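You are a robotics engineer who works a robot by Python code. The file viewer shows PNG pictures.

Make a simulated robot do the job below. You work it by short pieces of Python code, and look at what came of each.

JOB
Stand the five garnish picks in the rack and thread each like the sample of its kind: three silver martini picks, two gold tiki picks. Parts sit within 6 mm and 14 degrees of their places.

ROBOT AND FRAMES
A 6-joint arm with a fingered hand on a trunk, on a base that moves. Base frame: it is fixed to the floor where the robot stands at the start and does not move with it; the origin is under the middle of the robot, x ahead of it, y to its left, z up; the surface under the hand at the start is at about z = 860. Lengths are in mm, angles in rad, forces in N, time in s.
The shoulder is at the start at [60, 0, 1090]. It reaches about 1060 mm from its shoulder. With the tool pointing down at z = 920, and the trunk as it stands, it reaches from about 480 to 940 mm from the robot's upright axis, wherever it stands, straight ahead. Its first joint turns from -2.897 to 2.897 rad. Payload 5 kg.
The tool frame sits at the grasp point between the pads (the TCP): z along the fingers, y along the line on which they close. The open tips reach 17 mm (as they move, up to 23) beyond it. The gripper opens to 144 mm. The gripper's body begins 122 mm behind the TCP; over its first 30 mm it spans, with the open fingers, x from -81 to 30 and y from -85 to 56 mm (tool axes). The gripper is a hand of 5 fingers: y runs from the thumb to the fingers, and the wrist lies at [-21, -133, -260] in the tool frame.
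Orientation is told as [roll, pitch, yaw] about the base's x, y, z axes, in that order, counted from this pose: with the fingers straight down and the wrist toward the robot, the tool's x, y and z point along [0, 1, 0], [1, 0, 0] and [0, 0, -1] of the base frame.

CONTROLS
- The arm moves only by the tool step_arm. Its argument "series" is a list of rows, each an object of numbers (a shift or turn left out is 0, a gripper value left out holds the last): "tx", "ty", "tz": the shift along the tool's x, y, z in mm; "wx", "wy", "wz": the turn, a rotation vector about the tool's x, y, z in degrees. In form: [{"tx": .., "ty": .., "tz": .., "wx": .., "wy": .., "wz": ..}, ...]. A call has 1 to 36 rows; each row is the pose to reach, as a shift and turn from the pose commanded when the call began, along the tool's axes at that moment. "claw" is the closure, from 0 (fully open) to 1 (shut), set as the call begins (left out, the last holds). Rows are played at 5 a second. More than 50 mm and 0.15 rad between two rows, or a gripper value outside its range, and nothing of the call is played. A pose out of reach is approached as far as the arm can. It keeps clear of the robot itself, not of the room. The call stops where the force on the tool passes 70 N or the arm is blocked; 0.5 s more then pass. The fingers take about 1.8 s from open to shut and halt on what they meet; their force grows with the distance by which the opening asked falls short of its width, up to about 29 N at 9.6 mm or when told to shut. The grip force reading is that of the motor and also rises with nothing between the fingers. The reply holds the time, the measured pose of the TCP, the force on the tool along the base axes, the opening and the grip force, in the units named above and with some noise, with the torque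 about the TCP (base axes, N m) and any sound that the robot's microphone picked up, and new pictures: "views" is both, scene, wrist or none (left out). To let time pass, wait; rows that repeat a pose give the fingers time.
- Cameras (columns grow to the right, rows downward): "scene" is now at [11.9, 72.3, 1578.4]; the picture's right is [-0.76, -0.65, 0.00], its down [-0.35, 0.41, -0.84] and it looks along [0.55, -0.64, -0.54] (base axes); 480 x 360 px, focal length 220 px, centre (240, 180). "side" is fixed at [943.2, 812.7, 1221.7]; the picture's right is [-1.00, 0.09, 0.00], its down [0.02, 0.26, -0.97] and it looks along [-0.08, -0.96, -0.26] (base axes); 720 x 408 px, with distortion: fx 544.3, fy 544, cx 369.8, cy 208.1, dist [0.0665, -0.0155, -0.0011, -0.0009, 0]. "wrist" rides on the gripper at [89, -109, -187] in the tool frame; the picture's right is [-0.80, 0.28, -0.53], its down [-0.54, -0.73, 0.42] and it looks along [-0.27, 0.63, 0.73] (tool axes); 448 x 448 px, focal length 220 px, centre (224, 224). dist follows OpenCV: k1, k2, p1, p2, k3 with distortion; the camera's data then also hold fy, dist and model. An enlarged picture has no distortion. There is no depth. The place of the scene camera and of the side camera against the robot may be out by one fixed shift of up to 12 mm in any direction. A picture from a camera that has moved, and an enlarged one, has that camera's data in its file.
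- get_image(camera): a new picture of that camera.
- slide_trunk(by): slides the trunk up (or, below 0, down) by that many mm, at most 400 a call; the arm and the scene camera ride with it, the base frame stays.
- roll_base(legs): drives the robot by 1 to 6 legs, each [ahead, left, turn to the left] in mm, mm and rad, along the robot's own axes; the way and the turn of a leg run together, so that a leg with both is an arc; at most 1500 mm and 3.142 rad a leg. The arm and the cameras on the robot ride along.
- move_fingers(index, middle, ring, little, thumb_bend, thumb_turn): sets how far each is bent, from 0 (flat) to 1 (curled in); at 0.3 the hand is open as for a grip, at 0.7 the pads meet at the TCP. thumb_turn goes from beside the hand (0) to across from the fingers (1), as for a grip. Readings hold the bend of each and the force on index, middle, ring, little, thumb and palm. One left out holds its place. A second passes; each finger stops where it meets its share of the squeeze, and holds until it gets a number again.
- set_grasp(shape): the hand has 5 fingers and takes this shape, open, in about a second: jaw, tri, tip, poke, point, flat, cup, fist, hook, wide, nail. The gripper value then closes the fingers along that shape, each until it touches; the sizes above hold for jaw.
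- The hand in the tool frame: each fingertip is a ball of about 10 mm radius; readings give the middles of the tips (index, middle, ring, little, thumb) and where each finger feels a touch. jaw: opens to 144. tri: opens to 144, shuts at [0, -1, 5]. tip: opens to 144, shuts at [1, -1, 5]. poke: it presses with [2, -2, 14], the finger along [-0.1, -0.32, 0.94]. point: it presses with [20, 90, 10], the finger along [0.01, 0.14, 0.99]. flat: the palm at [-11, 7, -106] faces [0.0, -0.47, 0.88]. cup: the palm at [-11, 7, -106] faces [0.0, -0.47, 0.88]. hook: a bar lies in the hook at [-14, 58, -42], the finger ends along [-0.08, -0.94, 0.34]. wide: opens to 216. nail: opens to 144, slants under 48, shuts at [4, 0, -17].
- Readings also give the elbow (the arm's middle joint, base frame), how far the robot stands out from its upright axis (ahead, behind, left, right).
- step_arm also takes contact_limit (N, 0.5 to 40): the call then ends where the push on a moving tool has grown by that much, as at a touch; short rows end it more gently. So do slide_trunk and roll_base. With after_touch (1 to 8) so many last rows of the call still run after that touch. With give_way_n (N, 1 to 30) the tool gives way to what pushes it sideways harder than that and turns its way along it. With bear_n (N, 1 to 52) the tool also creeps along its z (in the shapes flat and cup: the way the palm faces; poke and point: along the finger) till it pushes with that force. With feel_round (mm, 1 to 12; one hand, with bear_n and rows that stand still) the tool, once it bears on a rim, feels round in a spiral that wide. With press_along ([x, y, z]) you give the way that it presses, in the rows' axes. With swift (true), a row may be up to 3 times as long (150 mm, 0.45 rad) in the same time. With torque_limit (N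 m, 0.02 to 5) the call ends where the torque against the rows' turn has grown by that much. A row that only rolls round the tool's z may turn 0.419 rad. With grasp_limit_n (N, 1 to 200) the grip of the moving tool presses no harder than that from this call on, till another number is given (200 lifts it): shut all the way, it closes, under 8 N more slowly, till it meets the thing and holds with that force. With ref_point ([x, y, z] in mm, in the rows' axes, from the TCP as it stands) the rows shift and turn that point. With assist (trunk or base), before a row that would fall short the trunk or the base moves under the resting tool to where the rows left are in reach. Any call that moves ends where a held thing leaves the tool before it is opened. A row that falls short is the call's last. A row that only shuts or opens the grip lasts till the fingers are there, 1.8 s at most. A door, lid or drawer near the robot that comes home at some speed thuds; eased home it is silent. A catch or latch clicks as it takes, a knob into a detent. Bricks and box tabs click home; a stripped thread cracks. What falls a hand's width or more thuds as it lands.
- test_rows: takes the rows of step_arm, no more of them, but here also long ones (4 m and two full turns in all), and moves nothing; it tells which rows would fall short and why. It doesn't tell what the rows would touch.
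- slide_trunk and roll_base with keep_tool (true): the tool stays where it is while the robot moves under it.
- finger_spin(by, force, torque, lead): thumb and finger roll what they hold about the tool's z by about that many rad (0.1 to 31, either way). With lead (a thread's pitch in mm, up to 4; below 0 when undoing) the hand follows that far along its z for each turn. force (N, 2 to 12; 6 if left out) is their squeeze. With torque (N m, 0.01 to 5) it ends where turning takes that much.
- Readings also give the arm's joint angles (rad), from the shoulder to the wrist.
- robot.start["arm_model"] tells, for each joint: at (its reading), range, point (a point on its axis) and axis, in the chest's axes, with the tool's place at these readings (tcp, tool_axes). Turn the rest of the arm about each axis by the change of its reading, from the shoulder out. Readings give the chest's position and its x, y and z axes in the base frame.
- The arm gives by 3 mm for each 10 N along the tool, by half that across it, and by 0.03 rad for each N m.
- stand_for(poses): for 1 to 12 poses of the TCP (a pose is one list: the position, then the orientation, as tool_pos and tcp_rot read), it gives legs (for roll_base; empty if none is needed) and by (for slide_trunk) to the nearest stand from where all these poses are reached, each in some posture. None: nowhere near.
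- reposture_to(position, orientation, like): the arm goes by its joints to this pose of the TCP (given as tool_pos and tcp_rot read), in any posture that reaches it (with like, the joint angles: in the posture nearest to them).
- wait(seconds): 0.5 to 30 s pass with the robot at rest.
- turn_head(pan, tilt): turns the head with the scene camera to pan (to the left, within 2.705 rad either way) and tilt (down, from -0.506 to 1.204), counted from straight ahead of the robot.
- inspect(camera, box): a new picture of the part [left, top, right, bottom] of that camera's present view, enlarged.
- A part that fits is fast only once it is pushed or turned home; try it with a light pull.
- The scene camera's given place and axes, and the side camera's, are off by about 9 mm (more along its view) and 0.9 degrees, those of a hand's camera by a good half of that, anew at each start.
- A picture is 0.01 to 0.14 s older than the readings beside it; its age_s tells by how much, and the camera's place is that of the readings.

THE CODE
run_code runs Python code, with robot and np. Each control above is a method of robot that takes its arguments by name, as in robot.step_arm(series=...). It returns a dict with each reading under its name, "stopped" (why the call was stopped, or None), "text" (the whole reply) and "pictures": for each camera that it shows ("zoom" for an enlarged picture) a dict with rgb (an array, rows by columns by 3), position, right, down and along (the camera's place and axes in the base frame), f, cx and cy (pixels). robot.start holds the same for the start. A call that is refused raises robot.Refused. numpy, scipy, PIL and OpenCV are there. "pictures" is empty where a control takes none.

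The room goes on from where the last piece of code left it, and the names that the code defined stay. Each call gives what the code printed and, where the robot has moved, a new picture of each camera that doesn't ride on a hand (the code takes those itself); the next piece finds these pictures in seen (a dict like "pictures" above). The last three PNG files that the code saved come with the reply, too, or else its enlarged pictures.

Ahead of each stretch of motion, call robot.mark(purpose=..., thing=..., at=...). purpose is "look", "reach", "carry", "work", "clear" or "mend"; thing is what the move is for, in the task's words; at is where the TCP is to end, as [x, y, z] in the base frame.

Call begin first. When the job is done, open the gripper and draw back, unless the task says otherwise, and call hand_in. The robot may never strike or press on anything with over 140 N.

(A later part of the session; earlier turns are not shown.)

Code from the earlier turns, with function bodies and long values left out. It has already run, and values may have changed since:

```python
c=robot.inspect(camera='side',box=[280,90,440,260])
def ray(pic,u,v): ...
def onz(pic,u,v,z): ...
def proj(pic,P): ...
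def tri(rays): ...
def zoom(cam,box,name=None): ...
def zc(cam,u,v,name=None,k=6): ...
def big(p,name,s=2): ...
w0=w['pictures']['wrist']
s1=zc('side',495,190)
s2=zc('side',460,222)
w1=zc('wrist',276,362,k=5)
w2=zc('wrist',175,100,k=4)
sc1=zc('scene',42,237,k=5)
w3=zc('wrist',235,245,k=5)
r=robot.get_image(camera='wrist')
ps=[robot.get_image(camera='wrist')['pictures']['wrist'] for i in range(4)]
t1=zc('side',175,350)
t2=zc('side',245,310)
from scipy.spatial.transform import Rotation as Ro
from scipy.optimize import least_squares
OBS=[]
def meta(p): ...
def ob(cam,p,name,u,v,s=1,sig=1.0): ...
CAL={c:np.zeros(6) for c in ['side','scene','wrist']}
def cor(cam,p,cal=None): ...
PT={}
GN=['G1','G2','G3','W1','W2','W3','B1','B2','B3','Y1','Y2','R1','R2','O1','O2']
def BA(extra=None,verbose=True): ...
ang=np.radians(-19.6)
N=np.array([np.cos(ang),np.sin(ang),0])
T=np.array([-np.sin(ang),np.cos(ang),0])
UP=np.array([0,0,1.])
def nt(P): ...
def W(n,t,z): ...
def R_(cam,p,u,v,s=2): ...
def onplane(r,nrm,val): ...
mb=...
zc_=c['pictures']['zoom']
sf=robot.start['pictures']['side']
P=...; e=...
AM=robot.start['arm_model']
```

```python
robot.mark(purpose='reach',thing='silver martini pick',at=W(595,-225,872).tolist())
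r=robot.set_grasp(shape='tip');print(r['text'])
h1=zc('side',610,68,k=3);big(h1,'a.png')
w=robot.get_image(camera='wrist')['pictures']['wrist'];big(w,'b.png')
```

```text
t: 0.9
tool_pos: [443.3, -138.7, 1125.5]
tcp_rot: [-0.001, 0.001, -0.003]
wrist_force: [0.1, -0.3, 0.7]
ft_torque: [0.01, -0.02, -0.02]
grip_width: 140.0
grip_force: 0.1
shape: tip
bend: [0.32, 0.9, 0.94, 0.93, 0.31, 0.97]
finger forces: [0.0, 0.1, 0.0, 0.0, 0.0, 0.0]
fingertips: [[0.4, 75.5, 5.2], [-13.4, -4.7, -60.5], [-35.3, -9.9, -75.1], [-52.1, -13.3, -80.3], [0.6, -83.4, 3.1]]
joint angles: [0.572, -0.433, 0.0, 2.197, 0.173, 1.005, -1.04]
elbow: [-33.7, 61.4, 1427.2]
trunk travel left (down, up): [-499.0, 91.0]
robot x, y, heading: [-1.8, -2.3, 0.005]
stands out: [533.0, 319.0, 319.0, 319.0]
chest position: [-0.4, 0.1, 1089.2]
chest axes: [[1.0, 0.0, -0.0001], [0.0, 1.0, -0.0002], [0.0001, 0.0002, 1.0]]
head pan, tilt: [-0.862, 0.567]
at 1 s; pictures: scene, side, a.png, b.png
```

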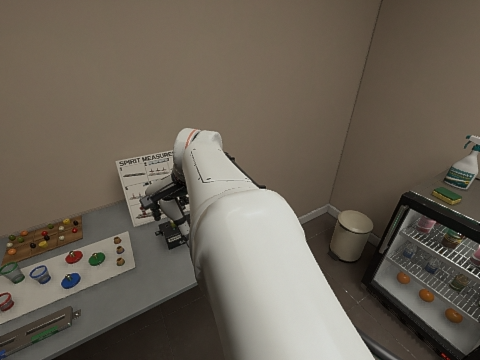

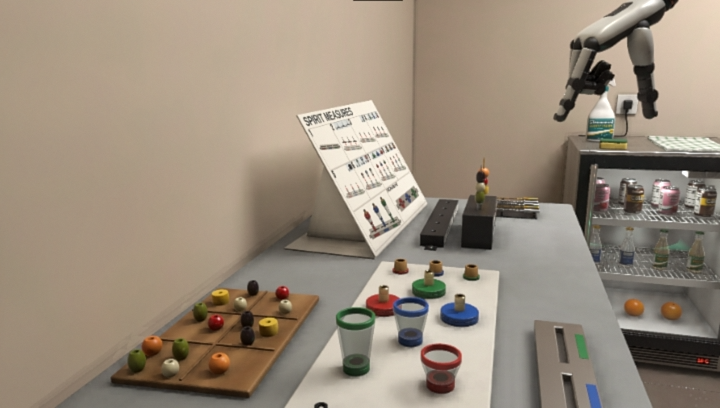

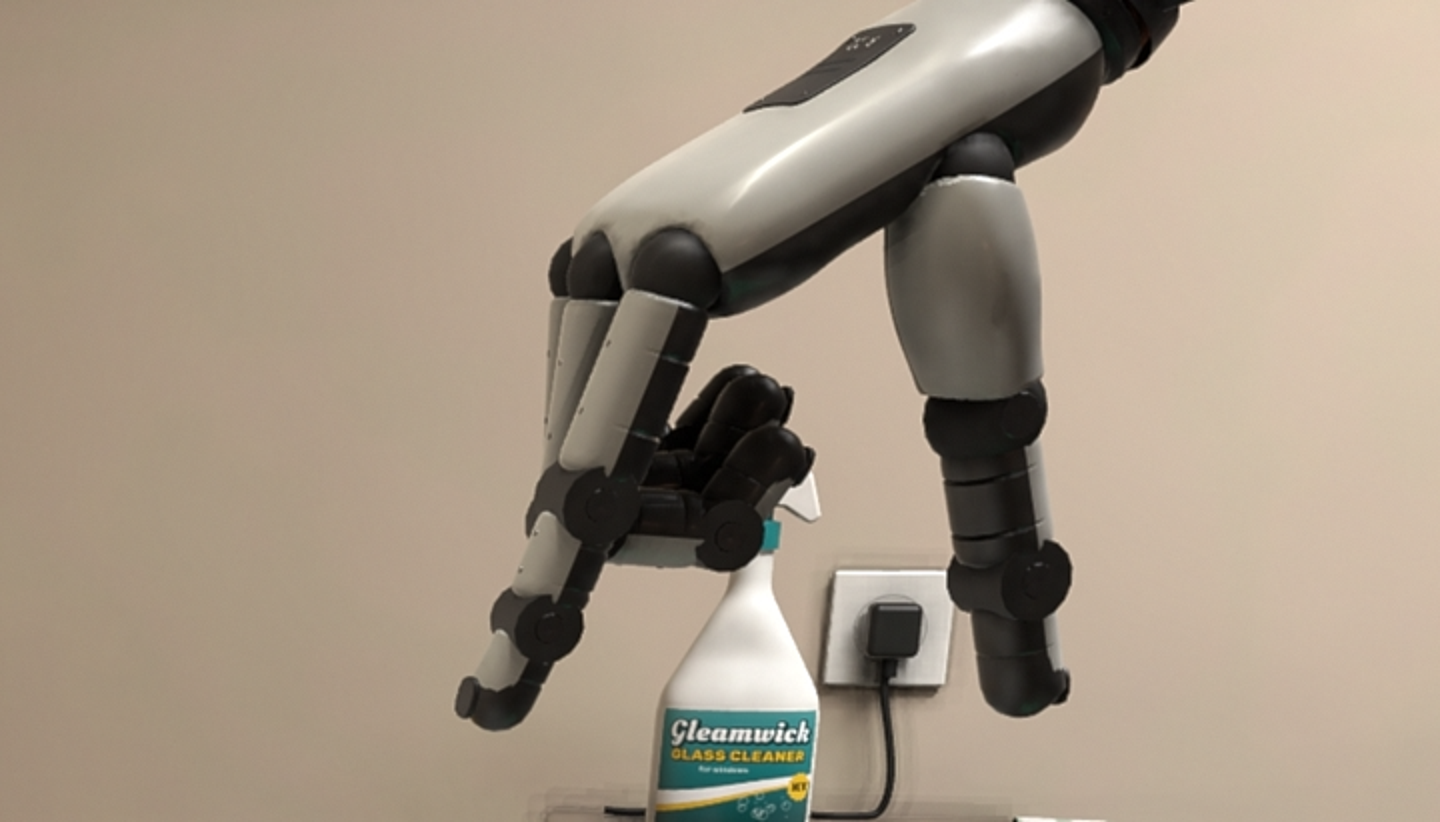

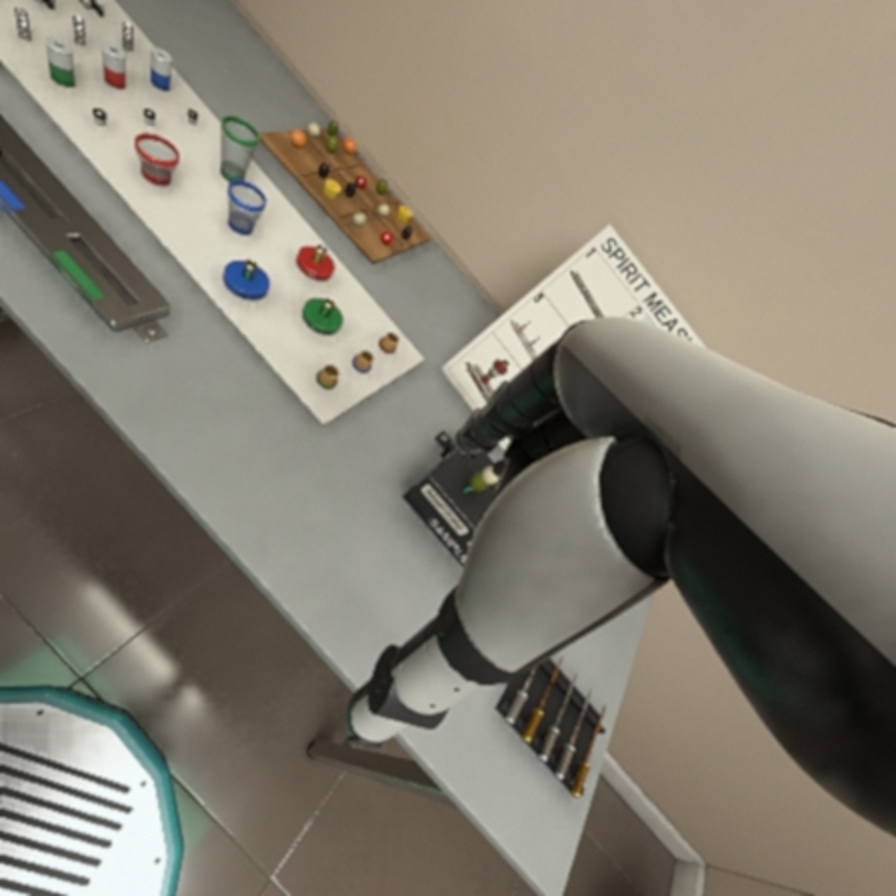

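```python
R0=np.array([[0,1,0],[1,0,0],[0,0,-1.]]).T
def rot_of(rpy): return Ro.from_euler('xyz',rpy).as_matrix()@R0
def rpy_of(R): return Ro.from_matrix(R@R0.T).as_euler('xyz')
AX=np.array(AM['axis']);AP=np.array(AM['point']);Q0=np.array(AM['at']);RNG=np.array(AM['range'])
TCP0=np.array(AM['tcp']);TR0=np.array(AM['tool_axes']).T
JI=[0,1,3,4,5,6]
def rodr(a,t):
    K=np.array([[0,-a[2],a[1]],[a[2],0,-a[0]],[-a[1],a[0],0]]);return np.eye(3)+np.sin(t)*K+(1-np.cos(t))*K@K
def fk(q):
    R=np.eye(3);p=np.zeros(3);ax=[];pt=[]
    for i in JI:
        a=AX[i]/np.linalg.norm(AX[i]);ax.append(R@a);pt.append(R@AP[i]+p)
        Ri=rodr(a,q[i]-Q0[i]);p=p+R@(AP[i]-Ri@AP[i]);R=R@Ri
    P=R@TCP0+p
    J=np.array([np.r_[np.cross(a,P-c),a*300] for a,c in zip(ax,pt)]).T
    return P,R@TR0,J,np.array(pt)
def ik(P,R,q,base,it=60):
    Rb=rodr(UP,base[3]);Pc=Rb.T@(P-base[:3]);Rc=Rb.T@R;q=np.array(q,float)
    for k in range(it):
        p,r,J,pt=fk(q);e=np.r_[Pc-p,300*Ro.from_matrix(Rc@r.T).as_rotvec()]
        if np.linalg.norm(e)<.05:break
        dq=J.T@np.linalg.solve(J@J.T+25*np.eye(6),e);m=np.abs(dq).max()
        q[JI]+=dq*min(1,.3/m);q=np.clip(q,RNG[:,0],RNG[:,1])
    return q,np.linalg.norm(e),np.linalg.svd(J,compute_uv=False)[-1],(Rb@pt.T).T+base[:3]
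def caps(a,b,r,r2=None):
    a=np.array(a,float);b=np.array(b,float);r2=r if r2 is None else r2;n=max(2,int(np.linalg.norm(b-a)/(.7*min(r,r2)))+1)
    return [np.r_[a+(b-a)*s,r+(r2-r)*s] for s in np.linspace(0,1,n)]
def hand(w=10):
    h=w/2+10;S={}
    S['index']=caps((1,h,5),(5,h+14,-14),10)+caps((5,h+14,-14),(12,h+26,-52),12)+caps((12,h+26,-52),(20,32,-122),13)
    S['thumb']=caps((1,-h,4),(1,-h-14,-24),11,13)+caps((1,-h-14,-24),(0,-h-32,-72),14,17)+caps((0,-h-32,-72),(0,-62,-140),20,23)
    S['curl']=[]
    for x,x2,z in [(-8,-14,-50),(-36,-36,-58),(-64,-55,-64)]:
        S['curl']+=caps((x,38,-120),(x,44,z),13)+caps((x,44,z),(x2,4,z+4),13)+caps((x2,4,z+4),(x2,-8,z-14),12)
    S['palm']=[]
    for x in (15,-10,-35,-62): S['palm']+=caps((x,28,-125),(-21+(x+21)*.5,-70,-175),19,27)
    S['wrist']=caps((-21,-85,-195),(-21,-140,-270),42,48)
    S['cam']=caps((89,-109,-187),(94,-121,-201),24)+caps((89,-115,-195),(0,-105,-220),15)
    return {k:np.array(v) for k,v in S.items()}
def dbox(X,lo,hi): 
    d=np.maximum(np.array(lo)-X,X-np.array(hi));return np.linalg.norm(np.maximum(d,0),axis=1)+np.minimum(d.max(1),0)
def dseg(X,a,b):
    a=np.array(a,float);v=np.array(b)-a;s=np.clip((X-a)@v/(v@v),0,1);return np.linalg.norm(X-a-s[:,None]*v,axis=1)
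M=np.array([N,T,UP])
pa=np.array([855,130,855.]);pu=np.array([819,-290,855.])-pa;pl=np.linalg.norm(pu);pu/=pl;pv=np.array([1004,119,1122.])-pa;pv-=pu*(pv@pu);ph=np.linalg.norm(pv);pv/=ph;pw=np.cross(pu,pv)
HT=[8.7-60.2*k for k in range(5)]
def obst(X,stand=()):
    D=dict(table=dbox(X,(445,-355,820),(1100,1200,855)),wall=1085-X[:,0],block=dbox(X,(641,-132,855),(702,32,924)),rack=dbox(X,(736,-260,855),(785,38,880)),
      sm=np.minimum(dseg(X,(671.5,-10.5,930),(671.5,-10.5,993))-12,dseg(X,(671.5,-10.5,930),(671.5,-10.5,1018))-2),
      st=np.minimum(dseg(X,(671.5,-100,930),(671.5,-100,988))-14,dseg(X,(671.5,-100,930),(671.5,-100,1018))-2),
      poster=dbox(np.c_[(X-pa)@pu,(X-pa)@pv,(X-pa)@pw],(0,0,-3),(pl,ph,3)),
      gcup=dseg(X,(778,521,860),(778,521,915))-30,bcup=dseg(X,(728,442,860),(728,442,900))-28)
    for k in stand: D['p%d'%k]=dseg(X,(760.6,HT[k],880),(760.6,HT[k],974))-2
    return D
def clear(P,R,w=10,stand=(),skip=()):
    out=[]
    for k,S in hand(w).items():
        X=(M@((R@S[:,:3].T).T+P).T).T
        for o,d in obst(X,stand).items():
            if (k,o) in skip: continue
            out.append((round(float((d-S[:,3]).min()),1),k,o))
    return sorted(out)
def Rdir(hdeg,beta):
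    # fingers lean by beta from straight down toward heading hdeg (from n toward t); the index side is up
    h=N*np.cos(np.radians(hdeg))+T*np.sin(np.radians(hdeg));b=np.radians(beta)
    z=h*np.sin(b)-UP*np.cos(b);x=h*np.cos(b)+UP*np.sin(b);return np.array([x,np.cross(z,x),z]).T
PC=np.array([1,-1,5.])
for al in (30,35,40,45):
    R=Rdir(0,-al);print('cradle',al,clear(W(600,-225,872)-R@PC,R,skip=[('index','table'),('thumb','table')])[:3])
for be in (45,50,55):
  for hd in (45,60,75,90,105,120,-60,-90,-120):
    R=Rdir(hd,be);print(be,hd,[clear(W(760.6,HT[k],918)-R@PC,R,w=16,stand=[j for j in range(5) if j!=k])[0] for k in range(5)])
```

```text
cradle 30 [(12.8, 'wrist', 'st'), (27.8, 'thumb', 'st'), (29.5, 'thumb', 'block')]
cradle 35 [(12.9, 'wrist', 'st'), (28.0, 'thumb', 'st'), (28.4, 'thumb', 'block')]
cradle 40 [(17.3, 'wrist', 'st'), (27.2, 'thumb', 'block'), (30.3, 'thumb', 'st')]
cradle 45 [(23.5, 'wrist', 'st'), (25.1, 'thumb', 'block'), (32.4, 'palm', 'st')]
45 45 [(-31.0, 'palm', 'st'), (-11.4, 'curl', 'p2'), (-11.8, 'thumb', 'st'), (-11.4, 'curl', 'p4'), (27.7, 'thumb', 'rack')]
45 60 [(-28.0, 'palm', 'st'), (-24.6, 'thumb', 'st'), (-7.0, 'curl', 'p3'), (-7.0, 'curl', 'p4'), (27.7, 'thumb', 'rack')]
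45 75 [(-14.8, 'palm', 'st'), (-13.4, 'thumb', 'st'), (-10.3, 'palm', 'p4'), (-4.5, 'curl', 'p4'), (27.7, 'thumb', 'rack')]
45 90 [(-7.0, 'curl', 'p1'), (-7.0, 'curl', 'p2'), (-7.0, 'curl', 'p3'), (-7.0, 'curl', 'p4'), (27.7, 'thumb', 'rack')]
45 105 [(-5.3, 'curl', 'p1'), (-5.3, 'curl', 'p2'), (-5.3, 'curl', 'p3'), (-5.3, 'curl', 'p4'), (15.5, 'curl', 'poster')]
45 120 [(-2.9, 'thumb', 'p1'), (-2.9, 'thumb', 'p2'), (-2.9, 'thumb', 'p3'), (-3.8, 'curl', 'poster'), (-8.3, 'curl', 'poster')]
45 -60 [(6.8, 'curl', 'block'), (-16.2, 'curl', 'block'), (-26.1, 'palm', 'sm'), (-25.7, 'curl', 'st'), (-16.5, 'palm', 'st')]
45 -90 [(15.6, 'index', 'block'), (-7.0, 'curl', 'p0'), (-7.0, 'curl', 'p1'), (-7.0, 'curl', 'p2'), (-7.0, 'curl', 'p3')]
45 -120 [(-45.6, 'wrist', 'poster'), (-50.1, 'wrist', 'poster'), (-45.6, 'wrist', 'poster'), (-46.5, 'wrist', 'poster'), (-47.0, 'wrist', 'poster')]
50 45 [(-29.6, 'palm', 'st'), (-13.8, 'index', 'p2'), (-13.8, 'index', 'p3'), (-13.8, 'index', 'p4'), (27.6, 'thumb', 'rack')]
50 60 [(-31.4, 'palm', 'st'), (-33.2, 'thumb', 'st'), (-8.7, 'curl', 'p3'), (-8.7, 'curl', 'p4'), (27.6, 'thumb', 'rack')]
50 75 [(-15.9, 'palm', 'st'), (-14.2, 'palm', 'p3'), (-14.2, 'palm', 'p4'), (-5.3, 'curl', 'p4'), (27.6, 'thumb', 'rack')]
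50 90 [(-9.3, 'curl', 'p1'), (-9.3, 'curl', 'p2'), (-9.3, 'curl', 'p3'), (-9.3, 'curl', 'p4'), (27.6, 'thumb', 'rack')]
50 105 [(-5.2, 'palm', 'p3'), (-5.2, 'palm', 'p4'), (-4.4, 'curl', 'p3'), (-4.4, 'curl', 'p4'), (12.9, 'curl', 'poster')]
50 120 [(-3.9, 'thumb', 'p1'), (-3.9, 'thumb', 'p2'), (-3.9, 'thumb', 'p3'), (-7.8, 'curl', 'poster'), (-12.3, 'curl', 'poster')]
50 -60 [(4.7, 'curl', 'block'), (-24.4, 'curl', 'block'), (-24.4, 'curl', 'block'), (-24.4, 'curl', 'block'), (-20.8, 'palm', 'st')]
50 -90 [(15.2, 'index', 'block'), (-9.3, 'curl', 'p0'), (-9.3, 'curl', 'p1'), (-9.3, 'curl', 'p2'), (-9.3, 'curl', 'p3')]
50 -120 [(-39.9, 'wrist', 'poster'), (-47.1, 'wrist', 'poster'), (-42.6, 'wrist', 'poster'), (-44.2, 'wrist', 'poster'), (-45.3, 'wrist', 'poster')]
55 45 [(-30.0, 'thumb', 'sm'), (-19.7, 'curl', 'block'), (-11.7, 'index', 'p3'), (-11.7, 'index', 'p4'), (27.6, 'thumb', 'rack')]
55 60 [(-29.5, 'palm', 'st'), (-30.1, 'thumb', 'st'), (-9.8, 'curl', 'p3'), (-9.8, 'curl', 'p4'), (27.6, 'thumb', 'rack')]
55 75 [(-21.6, 'thumb', 'st'), (-11.9, 'thumb', 'st'), (-10.6, 'palm', 'p4'), (-7.2, 'curl', 'p4'), (27.6, 'thumb', 'rack')]
55 90 [(-11.4, 'curl', 'p1'), (-11.4, 'curl', 'p2'), (-11.4, 'curl', 'p3'), (-11.4, 'curl', 'p4'), (27.6, 'thumb', 'rack')]
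55 105 [(-16.8, 'palm', 'p3'), (-16.8, 'palm', 'p4'), (-2.9, 'curl', 'p3'), (-2.9, 'curl', 'p4'), (10.2, 'curl', 'poster')]
55 120 [(-8.1, 'thumb', 'p2'), (-8.1, 'thumb', 'p3'), (-9.8, 'curl', 'poster'), (-14.3, 'curl', 'poster'), (-14.5, 'curl', 'poster')]
55 -60 [(3.9, 'curl', 'block'), (-32.7, 'curl', 'block'), (-32.7, 'curl', 'block'), (-31.8, 'curl', 'block'), (-23.8, 'palm', 'st')]
55 -90 [(14.9, 'index', 'block'), (-11.4, 'curl', 'p0'), (-11.4, 'curl', 'p1'), (-11.4, 'curl', 'p2'), (-11.4, 'curl', 'p3')]
55 -120 [(-37.9, 'wrist', 'poster'), (-46.8, 'wrist', 'poster'), (-42.3, 'wrist', 'poster'), (-39.1, 'wrist', 'poster'), (-43.6, 'wrist', 'poster')]
at 1 s; pictures: none, as the robot has not moved
```

```python
CT=[-225.3-28.25*k for k in range(5)]
order=[0,2,3,1,4]
for al in (35,40,45,50):
  for gn in (600,612):
    R=Rdir(0,-al);print('cradle',al,gn,[clear(W(gn,CT[p],872)-R@PC,R,stand=range(k),skip=[('index','table'),('thumb','table')])[0] for k,p in enumerate(order)])
for be in (40,45,50):
  for gz in (917,929):
    for hd in (90,100,110):
      R=Rdir(hd,be);print(be,gz,hd,[clear(W(760.6,HT[k],gz)-R@PC,R,w=16,stand=range(k))[0] for k in range(5)])
```

```text
cradle 35 600 [(13.2, 'wrist', 'st'), (54.2, 'curl', 'table'), (54.2, 'curl', 'table'), (14.4, 'cam', 'p2'), (32.9, 'cam', 'p3')]
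cradle 35 612 [(19.4, 'wrist', 'st'), (54.2, 'curl', 'table'), (54.2, 'curl', 'table'), (21.9, 'cam', 'p2'), (40.5, 'cam', 'p3')]
cradle 40 600 [(17.5, 'wrist', 'st'), (51.9, 'curl', 'table'), (50.0, 'cam', 'poster'), (19.4, 'cam', 'p2'), (37.3, 'cam', 'p3')]
cradle 40 612 [(25.9, 'wrist', 'st'), (41.6, 'cam', 'poster'), (39.5, 'cam', 'poster'), (28.1, 'cam', 'p2'), (37.4, 'cam', 'poster')]
cradle 45 600 [(23.6, 'wrist', 'st'), (36.5, 'cam', 'poster'), (34.4, 'cam', 'poster'), (24.4, 'cam', 'p2'), (32.2, 'cam', 'poster')]
cradle 45 612 [(25.4, 'thumb', 'block'), (26.0, 'cam', 'poster'), (23.9, 'cam', 'poster'), (28.1, 'cam', 'poster'), (21.8, 'cam', 'poster')]
cradle 50 600 [(23.1, 'thumb', 'block'), (22.0, 'cam', 'poster'), (19.9, 'cam', 'poster'), (24.1, 'cam', 'poster'), (17.7, 'cam', 'poster')]
cradle 50 612 [(15.7, 'cam', 'poster'), (11.5, 'cam', 'poster'), (9.4, 'cam', 'poster'), (13.6, 'cam', 'poster'), (7.3, 'cam', 'poster')]
40 917 90 [(8.1, 'thumb', 'st'), (4.5, 'thumb', 'st'), (17.5, 'thumb', 'block'), (26.8, 'thumb', 'rack'), (26.8, 'thumb', 'rack')]
40 917 100 [(19.7, 'thumb', 'st'), (16.5, 'thumb', 'st'), (21.0, 'thumb', 'block'), (20.2, 'curl', 'poster'), (26.2, 'curl', 'poster')]
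40 917 110 [(22.5, 'curl', 'poster'), (18.0, 'curl', 'poster'), (13.5, 'curl', 'poster'), (9.1, 'curl', 'poster'), (9.3, 'curl', 'poster')]
40 929 90 [(13.3, 'thumb', 'st'), (6.1, 'thumb', 'st'), (24.8, 'thumb', 'block'), (38.8, 'thumb', 'rack'), (38.8, 'thumb', 'rack')]
40 929 100 [(25.2, 'thumb', 'st'), (16.5, 'thumb', 'st'), (27.6, 'thumb', 'block'), (26.0, 'curl', 'poster'), (30.7, 'curl', 'poster')]
40 929 110 [(28.4, 'curl', 'poster'), (23.9, 'curl', 'poster'), (19.4, 'curl', 'poster'), (14.9, 'curl', 'poster'), (14.2, 'curl', 'poster')]
45 917 90 [(3.6, 'thumb', 'st'), (6.6, 'thumb', 'st'), (16.7, 'thumb', 'block'), (26.7, 'thumb', 'rack'), (26.7, 'thumb', 'rack')]
45 917 100 [(15.9, 'thumb', 'st'), (18.4, 'thumb', 'st'), (20.5, 'curl', 'poster'), (16.0, 'curl', 'poster'), (23.7, 'curl', 'poster')]
45 917 110 [(18.3, 'curl', 'poster'), (13.8, 'curl', 'poster'), (9.3, 'curl', 'poster'), (4.8, 'curl', 'poster'), (6.5, 'curl', 'poster')]
45 929 90 [(6.4, 'thumb', 'st'), (6.6, 'thumb', 'st'), (23.6, 'thumb', 'block'), (34.9, 'curl', 'poster'), (38.7, 'thumb', 'rack')]
45 929 100 [(20.8, 'thumb', 'st'), (18.4, 'thumb', 'st'), (26.4, 'curl', 'poster'), (21.9, 'curl', 'poster'), (27.9, 'curl', 'poster')]
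45 929 110 [(24.1, 'curl', 'poster'), (19.6, 'curl', 'poster'), (15.1, 'curl', 'poster'), (10.7, 'curl', 'poster'), (10.9, 'curl', 'poster')]
50 917 90 [(-1.9, 'thumb', 'st'), (7.6, 'thumb', 'st'), (16.0, 'thumb', 'block'), (20.8, 'curl', 'rack'), (26.6, 'thumb', 'rack')]
50 917 100 [(14.0, 'thumb', 'st'), (19.9, 'thumb', 'block'), (16.5, 'curl', 'poster'), (12.0, 'curl', 'poster'), (21.1, 'curl', 'poster')]
50 917 110 [(14.3, 'curl', 'poster'), (9.8, 'curl', 'poster'), (5.3, 'curl', 'poster'), (0.8, 'curl', 'poster'), (4.0, 'curl', 'poster')]
50 929 90 [(3.4, 'thumb', 'st'), (7.6, 'thumb', 'st'), (22.4, 'thumb', 'block'), (30.9, 'curl', 'poster'), (38.6, 'thumb', 'rack')]
50 929 100 [(17.7, 'thumb', 'st'), (20.5, 'thumb', 'st'), (22.4, 'curl', 'poster'), (17.9, 'curl', 'poster'), (24.9, 'curl', 'poster')]
50 929 110 [(20.1, 'curl', 'poster'), (15.6, 'curl', 'poster'), (11.2, 'curl', 'poster'), (6.7, 'curl', 'poster'), (7.8, 'curl', 'poster')]
at 1 s; pictures: none, as the robot has not moved
```

```python
from scipy.spatial.transform import Slerp
def interp(P0,Ra,P1,Rb,n):
    sl=Slerp([0,1],Ro.from_matrix([Ra,Rb]));return [(P0+(P1-P0)*s,sl(s).as_matrix()) for s in np.linspace(0,1,n+1)[1:]]
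def follow(q,way,base,n=6):
    P,R,_,_=fk(q);Rb=rodr(UP,base[3]);P=Rb@P+base[:3];R=Rb@R;out=[]
    for P1,R1 in way:
        sm=1e9;em=0;dj=0
        for p,r_ in interp(P,R,P1,R1,n):
            q2,e,sv,pts=ik(p,r_,q,base,it=25);dj=max(dj,np.abs(q2-q).max());q=q2;sm=min(sm,sv);em=max(em,e)
        out.append((q.copy(),em,sm,dj,pts));P,R=P1,R1
    return out
RC=Rdir(0,-45);HD=[101,101,95,88,88]
def pickway():
    way=[(W(600,-225,1050),RC)]
    for k in (0,4):
        R=Rdir(HD[k],45)
        way+=[(W(603,CT[k],872),RC),(W(603,CT[k],1020),RC),(W(760,HT[k],1050),R),(W(760,HT[k],920),R),(W(760,HT[k],1020),R),(W(603,CT[4],1020),RC)]
    return way
res=[]
for bn,bt in [(0,0),(110,0),(110,150),(110,300),(0,150),(110,-150),(0,-150)]:
  for bz in (1089,1170,950):
    base=np.r_[W(bn,bt,bz),0.]
    o=follow(Q0,pickway(),base)
    print(bn,bt,bz,'err',round(max(x[1] for x in o),1),'sv',[int(x[2]) for x in o],o[1][0][JI],o[4][0][JI])
```

```text
0 0 1089 err 0.0 sv [37, 43, 41, 68, 93, 94, 22, 28, 22, 54, 65, 66, 22] [ 0.5   1.12  0.88 -1.54  2.19  0.48] [ 0.71  0.86  1.32  0.82  1.23 -1.3 ]
0 0 1170 err 0.0 sv [51, 52, 52, 77, 91, 92, 35, 31, 35, 65, 67, 68, 35] [ 0.5   1.26  0.83 -1.47  2.09  0.59] [ 0.71  1.    1.29  0.9   1.18 -1.4 ]
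0 0 950 err 908.7 sv [14, 13, 13, 13, 13, 13, 13, 13, 13, 13, 13, 13, 13] [ 0.58  1.56  0.03 -2.86  2.86 -3.  ] [ 0.28  1.    0.03 -2.86  2.86 -3.  ]
110 0 1089 err 0.0 sv [84, 92, 91, 106, 113, 114, 87, 89, 87, 98, 102, 102, 87] [ 0.52  0.79  1.49 -1.36  1.87  0.83] [ 0.78  0.62  1.75  0.9   1.21 -1.52]
110 0 1170 err 0.0 sv [82, 97, 98, 97, 108, 109, 91, 90, 91, 102, 99, 100, 91] [ 0.52  0.94  1.46 -1.32  1.75  0.96] [ 0.78  0.78  1.73  1.    1.16 -1.66]
110 0 950 err 0.0 sv [56, 65, 64, 85, 113, 113, 66, 71, 66, 77, 90, 91, 66] [ 0.52  0.6   1.44 -1.51  2.13  0.52] [ 0.78  0.41  1.68  0.72  1.35 -1.28]
110 150 1089 err 0.0 sv [81, 84, 83, 95, 105, 105, 61, 63, 61, 31, 37, 39, 61] [ 0.75  0.91  1.28 -1.45  1.77  0.68] [ 0.99  0.8   1.43  0.64  1.47 -1.54]
110 150 1170 err 0.0 sv [82, 86, 87, 100, 103, 104, 67, 64, 66, 45, 41, 43, 67] [ 0.75  1.05  1.25 -1.42  1.69  0.8 ] [ 0.99  0.94  1.4   0.7   1.4  -1.63]
110 150 950 err 27.3 sv [56, 63, 62, 74, 94, 95, 24, 36, 24, 2, 14, 0, 24] [ 0.75  0.73  1.23 -1.54  1.98  0.4 ] [ 0.99  0.62  1.36  0.51  1.63 -1.39]
110 300 1089 err 105.3 sv [43, 48, 46, 55, 58, 59, 14, 14, 14, 14, 16, 16, 1] [ 0.94  1.16  0.82 -1.51  1.77  0.41] [ 1.16  1.12  0.83  0.38  1.82 -1.54]
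110 300 1170 err 103.2 sv [55, 51, 53, 63, 60, 61, 17, 13, 13, 4, 5, 5, 4] [ 0.94  1.3   0.76 -1.49  1.7   0.51] [ 1.16  1.25  0.79  0.42  1.74 -1.58]
110 300 950 err 830.1 sv [26, 0, 5, 20, 1, 14, 14, 12, 12, 12, 14, 14, 12] [ 0.94  1.88  0.03 -2.48  2.86 -1.33] [ 0.98  1.11  0.39 -2.86  2.86 -2.96]
0 150 1089 err 60.4 sv [14, 5, 0, 49, 65, 66, 4, 12, 12, 3, 14, 14, 4] [ 0.69  1.64  0.03 -1.89  2.46 -0.19] [ 0.9   1.08  0.92  0.58  1.53 -1.31]
0 150 1170 err 480.8 sv [20, 0, 15, 61, 66, 67, 17, 12, 12, 6, 5, 5, 10] [ 0.69  1.59  0.21 -1.66  2.2   0.19] [ 0.9   1.21  0.88  0.63  1.47 -1.38]
0 150 950 err 294.8 sv [5, 7, 10, 0, 28, 33, 4, 4, 4, 4, 5, 5, 4] [ 0.69  1.35  0.11 -1.99  2.56 -0.34] [ 0.9   0.95  0.81  0.47  1.7  -1.17]
110 -150 1089 err 0.0 sv [76, 83, 82, 93, 97, 97, 91, 94, 91, 105, 109, 110, 91] [ 0.28  0.77  1.53 -1.27  2.01  0.91] [ 0.5   0.53  1.91  1.19  0.98 -1.48]
110 -150 1170 err 0.0 sv [82, 95, 94, 76, 94, 94, 75, 98, 98, 86, 105, 105, 80] [ 0.28  0.92  1.49 -1.2   1.88  1.04] [ 0.5   0.7   1.89  1.33  0.97 -1.67]
110 -150 950 err 929.2 sv [10, 13, 13, 13, 13, 13, 13, 13, 13, 13, 13, 13, 13] [ 0.4   1.67  0.03 -2.86  2.86 -3.  ] [ 0.06  0.95  0.03 -2.86  2.86 -3.  ]
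0 -150 1089 err 968.4 sv [20, 13, 13, 13, 13, 13, 13, 13, 13, 13, 13, 13, 13] [ 0.39  1.65  0.33 -2.86  2.86 -2.88] [ 0.08  0.98  0.33 -2.86  2.86 -2.95]
0 -150 1170 err 0.0 sv [43, 48, 46, 76, 86, 87, 53, 54, 53, 78, 90, 91, 53] [ 0.29  1.23  0.89 -1.42  2.24  0.67] [ 0.48  0.91  1.47  1.16  0.97 -1.39]
0 -150 950 err 922.2 sv [10, 10, 10, 10, 10, 10, 10, 10, 10, 10, 10, 10, 10] [ 0.38  1.45  0.41 -2.86  2.86 -2.86] [ 0.08  0.82  0.41 -2.84  2.86 -2.9 ]
at 1 s; pictures: none, as the robot has not moved
```

```python
LAST=[r]
def st(r,show=True):
    if 'tool_pos' in r: LAST[0]=r
    if show: print('t',r['t'],'stop',r['stopped'],'ntz',nt(np.array(r['tool_pos'])),'F',r['wrist_force'],'w',r['grip_width'],'gf',r['grip_force'],'ff',r['finger forces'],'tips',r['fingertips'][0],r['fingertips'][4],{k:v for k,v in r.items() if 'sound' in k or 'touch' in k})
    return r
def pose(): r=LAST[0];return np.array(r['tool_pos'],float),rot_of(r['tcp_rot'])
def basenow():
    r=LAST[0];ax=np.array(r['chest axes']);return np.r_[r['chest position'],np.arctan2(ax[0][1],ax[0][0])]
d=W(108,10,0)
robot.mark(purpose='reach',thing='silver martini pick',at=W(603,-225,872).tolist())
r=st(robot.roll_base(legs=[[float(d[0]),float(d[1]),0.0]]));print(r['text'])
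```

```text
t 2.4 stop None ntz [ 573.93   27.2  1125.4 ] F [-0.3, -0.4, 0.3] w 140.0 gf 0.1 ff [0.0, 0.1, 0.0, 0.1, 0.1, 0.1] tips [0.4, 75.5, 5.2] [0.6, -83.4, 3.1] {}
t: 2.4
tool_pos: [549.8, -166.9, 1125.4]
tcp_rot: [0.001, 0.001, -0.003]
wrist_force: [-0.3, -0.4, 0.3]
ft_torque: [-0.02, 0.01, 0.02]
grip_width: 140.0
grip_force: 0.1
shape: tip
bend: [0.32, 0.93, 0.95, 0.96, 0.32, 0.97]
finger forces: [0.0, 0.1, 0.0, 0.1, 0.1, 0.1]
fingertips: [[0.4, 75.5, 5.2], [-12.6, -4.5, -66.6], [-36.2, -9.9, -79.0], [-52.4, -10.6, -86.7], [0.6, -83.4, 3.1]]
joint angles: [0.571, -0.431, 0.0, 2.197, 0.173, 1.007, -1.042]
elbow: [73.1, 33.0, 1428.3]
the forearm leant on something, up to 12 N
trunk travel left (down, up): [-499.0, 91.0]
robot x, y, heading: [102.0, -28.0, 0.003]
stands out: [533.0, 319.0, 319.0, 319.0]
chest position: [106.5, -25.7, 1089.4]
chest axes: [[1.0, 0.0, -0.0002], [0.0, 1.0, -0.0001], [0.0002, 0.0001, 1.0]]
head pan, tilt: [-0.862, 0.567]
at 2 s; pictures: scene, side
```

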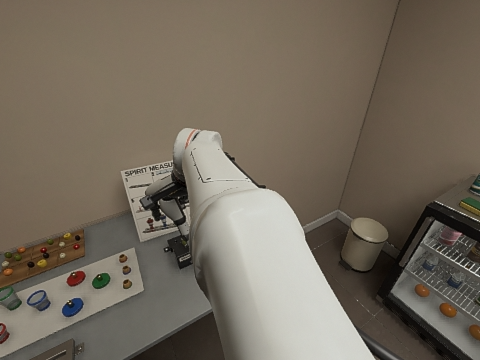

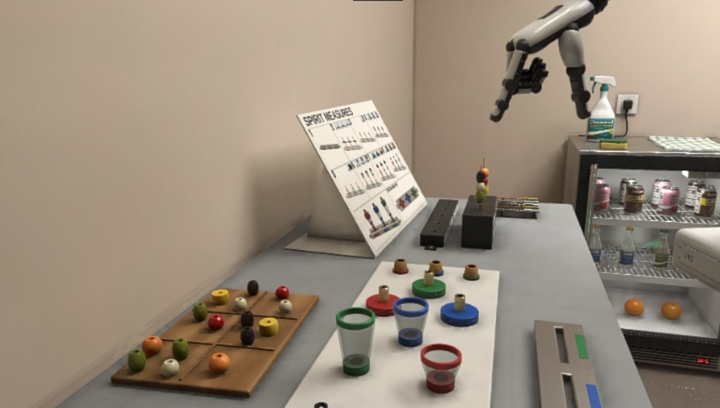

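```python
w=robot.get_image(camera='wrist')['pictures']['wrist'];big(w,'a.png')
def zat(cam,P,k=6,name=None,s=2,ref=None):
    p=ref or robot.get_image(camera=cam)['pictures'][cam]
    u,v=proj(cor(cam,p),P);z=zc(cam,u,v,k=k)
    if name: big(z,name,s)
    return z
w4=zat('wrist',PT['R1'],k=4,name='b.png',ref=w)
z=zoom('side',[320,0,440,68]);big(z,'c.png',1)
print(meta(seen['scene']))
for n in ['C1','C5','H1','H5']: print(n,proj(cor('wrist',w),PT[n] if n in PT else W(760.6,HT[4],879.5))*2)
```

```text
{'position': array([ 118.1,   45.7, 1578.4]), 'right': array([-0.76, -0.65,  0.  ]), 'down': array([-0.35,  0.41, -0.84]), 'along': array([ 0.55, -0.64, -0.54]), 'f': 219.7, 'cx': 240.0, 'cy': 180.0, 'age_s': 0.043}
C1 [483.34 801.75]
C5 [558.23 884.55]
H1 [434.2  507.19]
H5 [561.49 652.01]
at 2 s; pictures: a.png, b.png, c.png
```

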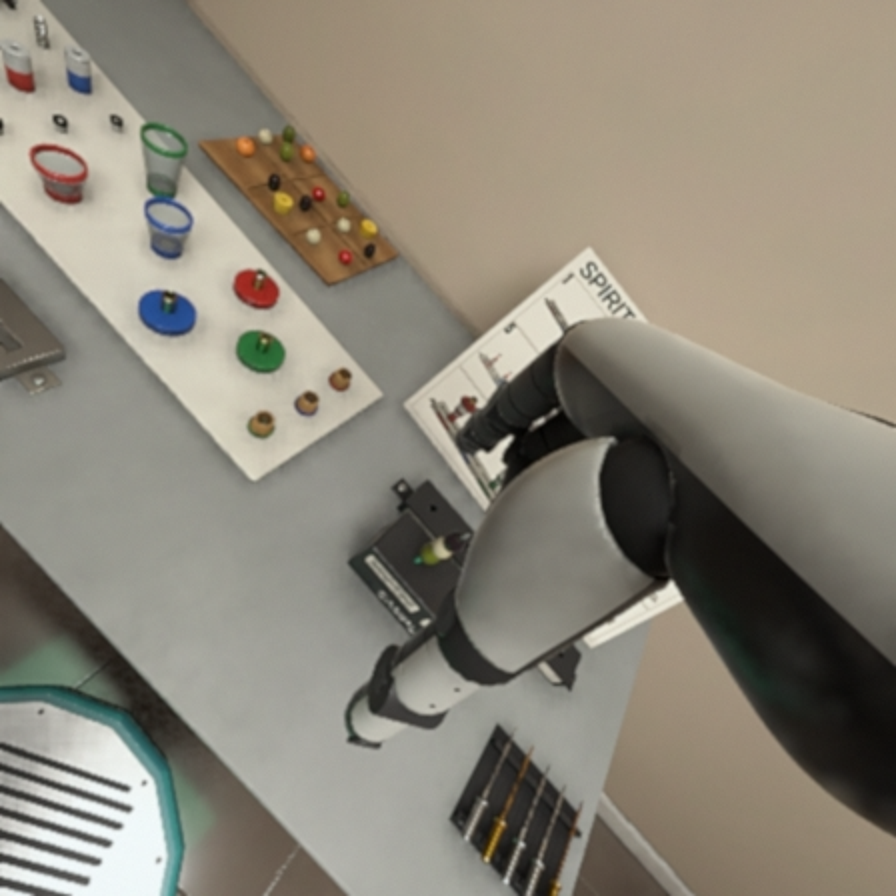

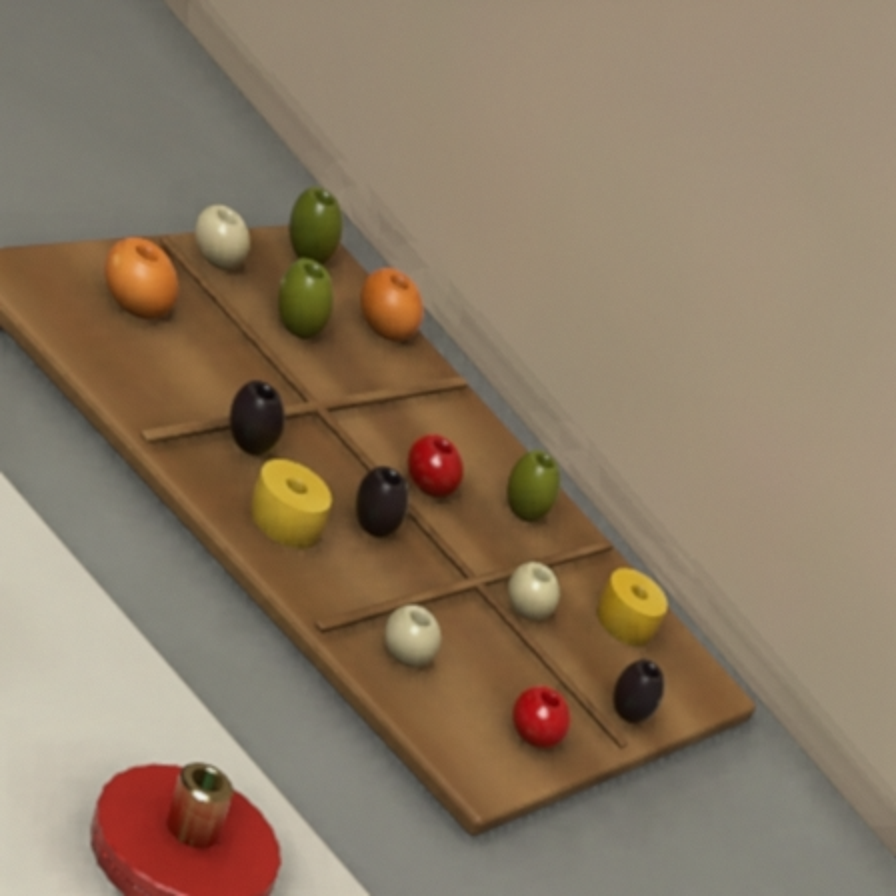

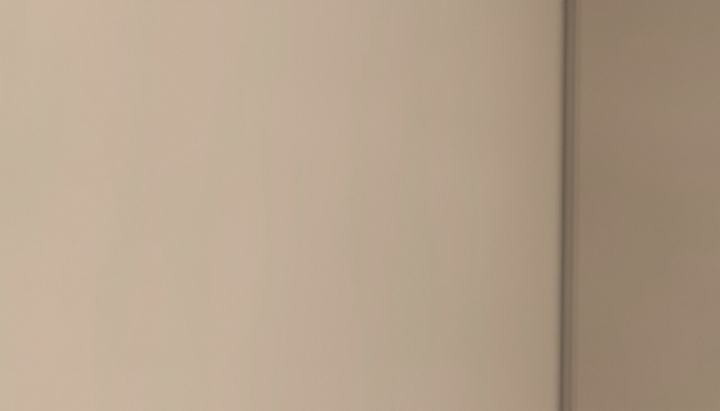

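```python
for n,uv in dict(G1=(324,196),O1=(396,279),G2=(312,268),W1=(226,216),O2=(146,252),R1=(443,444),G3=(545,459),Y1=(639,592),W2=(541,573),B1=(649,668),R2=(549,698),W3=(419,618),B2=(390,476),B3=(264,389),Y2=(296,486)).items(): ob('wrist',w4,n,*uv,2)
w5=zat('wrist',W(600,-270,872),k=5,name='a.png',ref=w)
w6=zat('wrist',W(730,10,880),k=6,name='b.png',ref=w)
def smooth_path(way,blend=60,P0=None,Ra=None):
    # dense poses through the waypoints, corners rounded
    if P0 is None: P0,Ra=pose()
    Ps=[P0]+[np.array(x[0],float) for x in way];Rs=[Ra]+[x[1] for x in way]
    L=[max(np.linalg.norm(Ps[i+1]-Ps[i]),300*Ro.from_matrix(Rs[i+1]@Rs[i].T).magnitude(),1e-3) for i in range(len(way))]
    S=np.r_[0,np.cumsum(L)];sl=Slerp(S,Ro.from_matrix(Rs));Pa=np.array(Ps)
    def at(s):
        s=min(max(s,0),S[-1]);return np.array([np.interp(s,S,Pa[:,k]) for k in range(3)]),sl(s)
    bl=[min(way[i-1][2] if len(way[i-1])>2 else blend,L[i-1]*.5,L[i]*.5) for i in range(1,len(way))]
    def mix(a,b,u): return a[0]+(b[0]-a[0])*u,a[1]*Ro.from_rotvec((a[1].inv()*b[1]).as_rotvec()*u)
    out=[]
    for s in np.linspace(0,S[-1],max(20,int(S[-1]/2))):
        x=at(s)
        for i,b_ in enumerate(bl):
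            if b_>0 and abs(s-S[i+1])<b_:
                u=(s-S[i+1]+b_)/(2*b_);A,B,C_=at(S[i+1]-b_),at(S[i+1]),at(S[i+1]+b_);x=mix(mix(A,B,u),mix(B,C_,u),u)
        out.append(x)
    return out
def timed(dense,v=42,acc=14,v0=None,v1=None):
    Ps=np.array([x[0] for x in dense]);Rs=Ro.concatenate([x[1] for x in dense])
    ds=np.maximum(np.linalg.norm(np.diff(Ps,axis=0),axis=1),310*(Rs[:-1].inv()*Rs[1:]).magnitude())+1e-6
    S=np.r_[0,np.cumsum(ds)];sg=np.linspace(0,S[-1],400)
    a0=v0 or acc;a1=v1 or acc
    vel=np.minimum(v,np.minimum(np.sqrt(2*a0*sg+1),np.sqrt(2*a1*(S[-1]-sg)+1)))
    tt=np.r_[0,np.cumsum(np.diff(sg)/((vel[1:]+vel[:-1])/2))]
    n=max(1,int(np.ceil(tt[-1])));ss=np.clip(np.interp(np.linspace(0,tt[-1],n+1)[1:],tt,sg),0,S[-1]);sl=Slerp(S,Rs)
    return [(np.array([np.interp(s,S,Ps[:,k]) for k in range(3)]),sl(s).as_matrix()) for s in ss]
def torows(poses,P0=None,Ra=None):
    if P0 is None: P0,Ra=pose()
    rows=[]
    for P,R in poses:
        t=Ra.T@(P-P0);w_=np.degrees(Ro.from_matrix(Ra.T@R).as_rotvec())
        rows.append(dict(zip(['tx','ty','tz','wx','wy','wz'],[round(float(x),3) for x in np.r_[t,w_]])))
    return rows
STAND=[]
def check(poses,w=20,held=None,skip=(),show=True):
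    q=np.array(LAST[0]['joint angles']);base=basenow();cl=[];em=0;sm=1e9;dj=0;hc=[]
    for i,(P,R) in enumerate(poses):
        q2,e,sv,pts=ik(P,R,q,base);dj=max(dj,np.abs(q2-q).max());q=q2;em=max(em,e);sm=min(sm,sv)
        cl.append(clear(P,R,w,STAND,skip)[0]+(i,))
        X=(M@np.array([pts[2]+(pts[4]-pts[2])*s for s in np.linspace(0,1,8)]+[pts[5]]).T).T
        cl+=[(round(float(d.min()-55),1),'arm',o,i) for o,d in obst(X).items()]
        if held is not None:
            X=(M@((R@held[:,:3].T).T+P).T).T
            hc+=[(round(float((d-held[:,3]).min()),1),o,i) for o,d in obst(X,STAND).items()]
    if show: print('rows',len(poses),'ikerr',round(em,1),'sv',int(sm),'dj',round(dj,2),'clear',sorted(cl)[:2],'held',sorted(hc)[:3],'q',q[JI])
    return min(cl)[0],em
def plan(way,blend=60,**k): return timed(smooth_path(way,blend),**k)
def run(poses,hold=0,**k):
    return st(robot.step_arm(series=torows(list(poses)+[poses[-1]]*hold),**k))
def tcpfor(X,R,pc=None): return X-R@(PC if pc is None else pc)
G=W(604,CT[0],872.2)
pp=plan([(tcpfor(W(590,-200,1060),RC),RC),(tcpfor(G+UP*70,RC),RC)])
check(pp,w=100)
print(robot.test_rows(series=torows(pp))['text'])
```

```text
rows 20 ikerr 0.0 sv 82 dj 0.23 clear [(4.1, 'thumb', 'st', 19), (5.7, 'thumb', 'st', 18)] held [] q [ 0.54  0.7   1.45 -1.44  1.99  0.66]
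every row is in reach
fingertips at the last pose, as now bent (base frame): [[467.0, -487.0, 944.0], [533.0, -424.0, 1004.0], [528.0, -417.0, 1029.0], [523.0, -414.0, 1046.0], [522.0, -338.0, 946.0]]
at 2 s; pictures: scene, side, a.png, b.png
```

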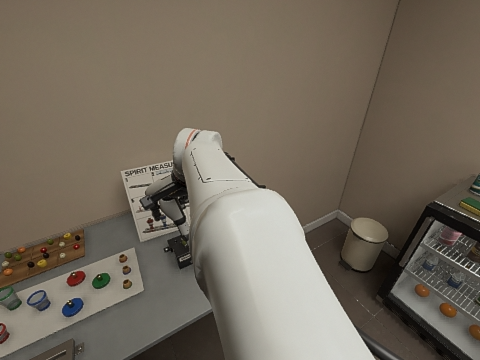

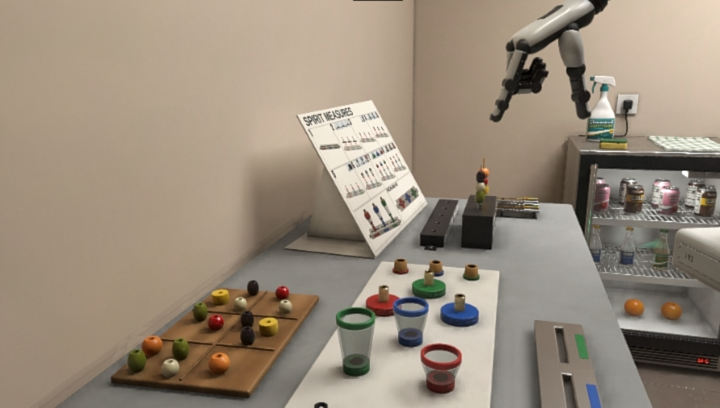

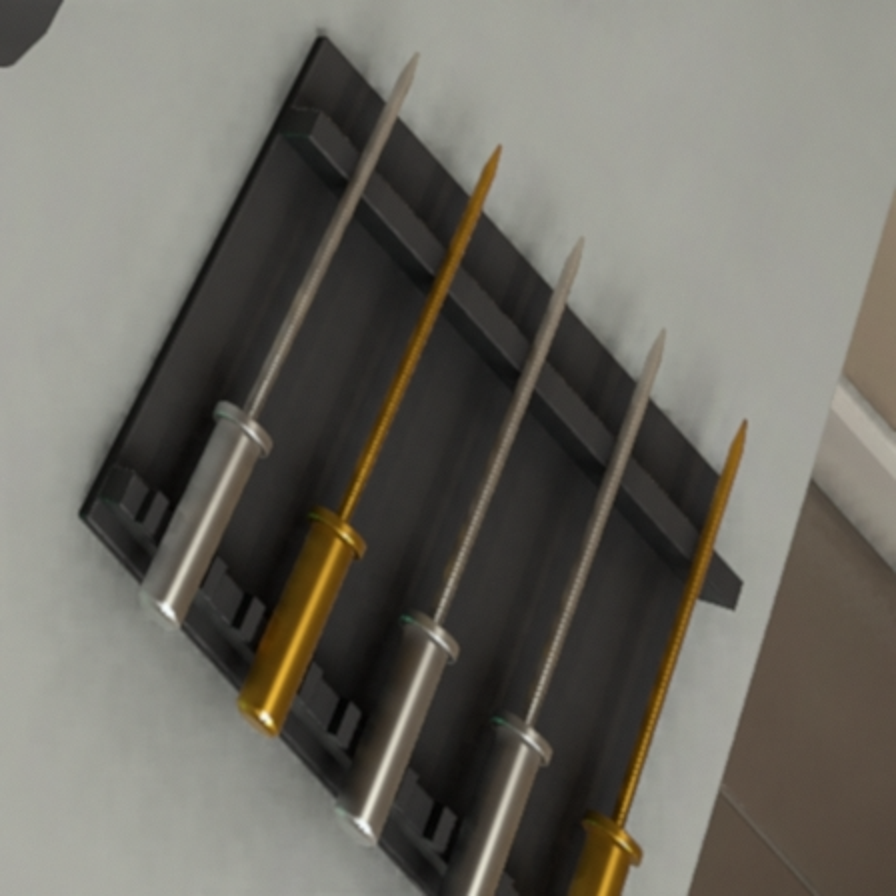

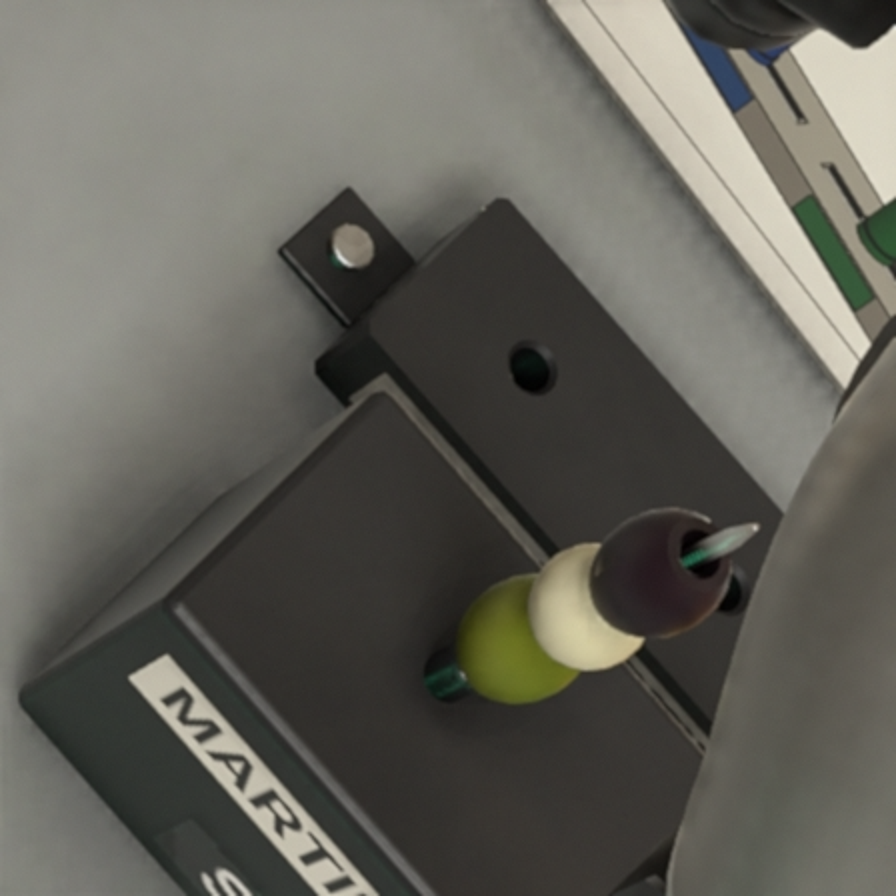

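```python
for i,uv in enumerate([(243,429),(338,533),(430,638),(522,741),(613,841)]): ob('wrist',w5,'C%d'%(i+1),*uv,2,2)
for i,uv in enumerate([(418,53),(500,145),(582,238),(664,329),(745,420)]): ob('wrist',w5,'T%d'%(i+1),*uv,2,1.5)
for i,uv in enumerate([(504,112),(577,192),(648,273),(717,353)]): ob('wrist',w1,'T%d'%(i+2),*uv,2,1.5)
ob('wrist',w5,'crc',80,515,2,2)
ob('wrist',w6,'H1',533,367,2);ob('wrist',w6,'bolt',353,245,2);ob('wrist',w6,'mtip',758,526,2);ob('side',s1,'mtip',559,101,2);ob('side',s1,'ttip',589,16,2)
s=BA()
for n in ['C1','C5','T2','T5','H1','mtip']: print(n,nt(PT[n]))
check(pp,w=20)
robot.mark(purpose='reach',thing='silver martini pick',at=tcpfor(G,RC).tolist())
r=run(pp,claw=0.91,views='wrist');print(r['text'])
big(r['pictures']['wrist'],'a.png')
```

```text
side [12.12  5.71  3.55] [ 0.2  -0.44  0.45]
scene [0.12 8.06 1.31] [-0.32 -0.35  0.41]
wrist [ 1.6  -2.01 -0.27] [ 0.05 -0.63 -0.21]
rms 0.3314072039406836 []
C1 [ 575.6  -219.91  874.41]
C5 [ 576.17 -331.41  874.44]
T2 [ 655.44 -249.11  871.54]
T5 [ 655.57 -331.94  872.55]
H1 [756.13  13.64 881.1 ]
mtip [ 667.84   -5.98 1018.64]
rows 20 ikerr 0.0 sv 82 dj 0.23 clear [(40.2, 'thumb', 'st', 19), (41.2, 'thumb', 'st', 18)] held [] q [ 0.54  0.7   1.45 -1.44  1.99  0.66]
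t 6.9 stop None ntz [ 608.99 -227.18  945.9 ] F [0.3, 0.2, 0.2] w 14.0 gf 0.1 ff [0.1, 0.0, 0.1, 0.0, 0.1, 0.0] tips [1.3, 15.1, 5.0] [-0.3, -17.6, 4.0] {}
t: 6.9
tool_pos: [497.5, -418.3, 945.9]
tcp_rot: [-0.783, 0.0, -1.911]
wrist_force: [0.3, 0.2, 0.2]
ft_torque: [0.0, 0.01, 0.05]
grip_width: 14.0
grip_force: 0.1
shape: tip
bend: [0.67, 0.93, 0.95, 0.96, 0.66, 1.0]
finger forces: [0.1, 0.0, 0.1, 0.0, 0.1, 0.0]
fingertips: [[1.3, 15.1, 5.0], [-11.9, -4.5, -67.5], [-36.2, -9.9, -79.0], [-51.0, -12.6, -88.6], [-0.3, -17.6, 4.0]]
joint angles: [0.543, 0.696, 0.0, 1.449, -1.436, 1.988, 0.66]
elbow: [387.0, -158.0, 1338.3]
joints allow a turn about the tool's z of: [0.698, -2.793]
trunk travel left (down, up): [-499.0, 91.0]
robot x, y, heading: [102.1, -28.0, 0.003]
stands out: [655.0, 319.0, 319.0, 479.0]
chest position: [107.7, -26.5, 1090.4]
chest axes: [[1.0, 0.0, -0.001], [0.0, 1.0, 0.0007], [0.001, -0.0007, 1.0]]
head pan, tilt: [-0.862, 0.567]
at 7 s; pictures: scene, side, a.png
```

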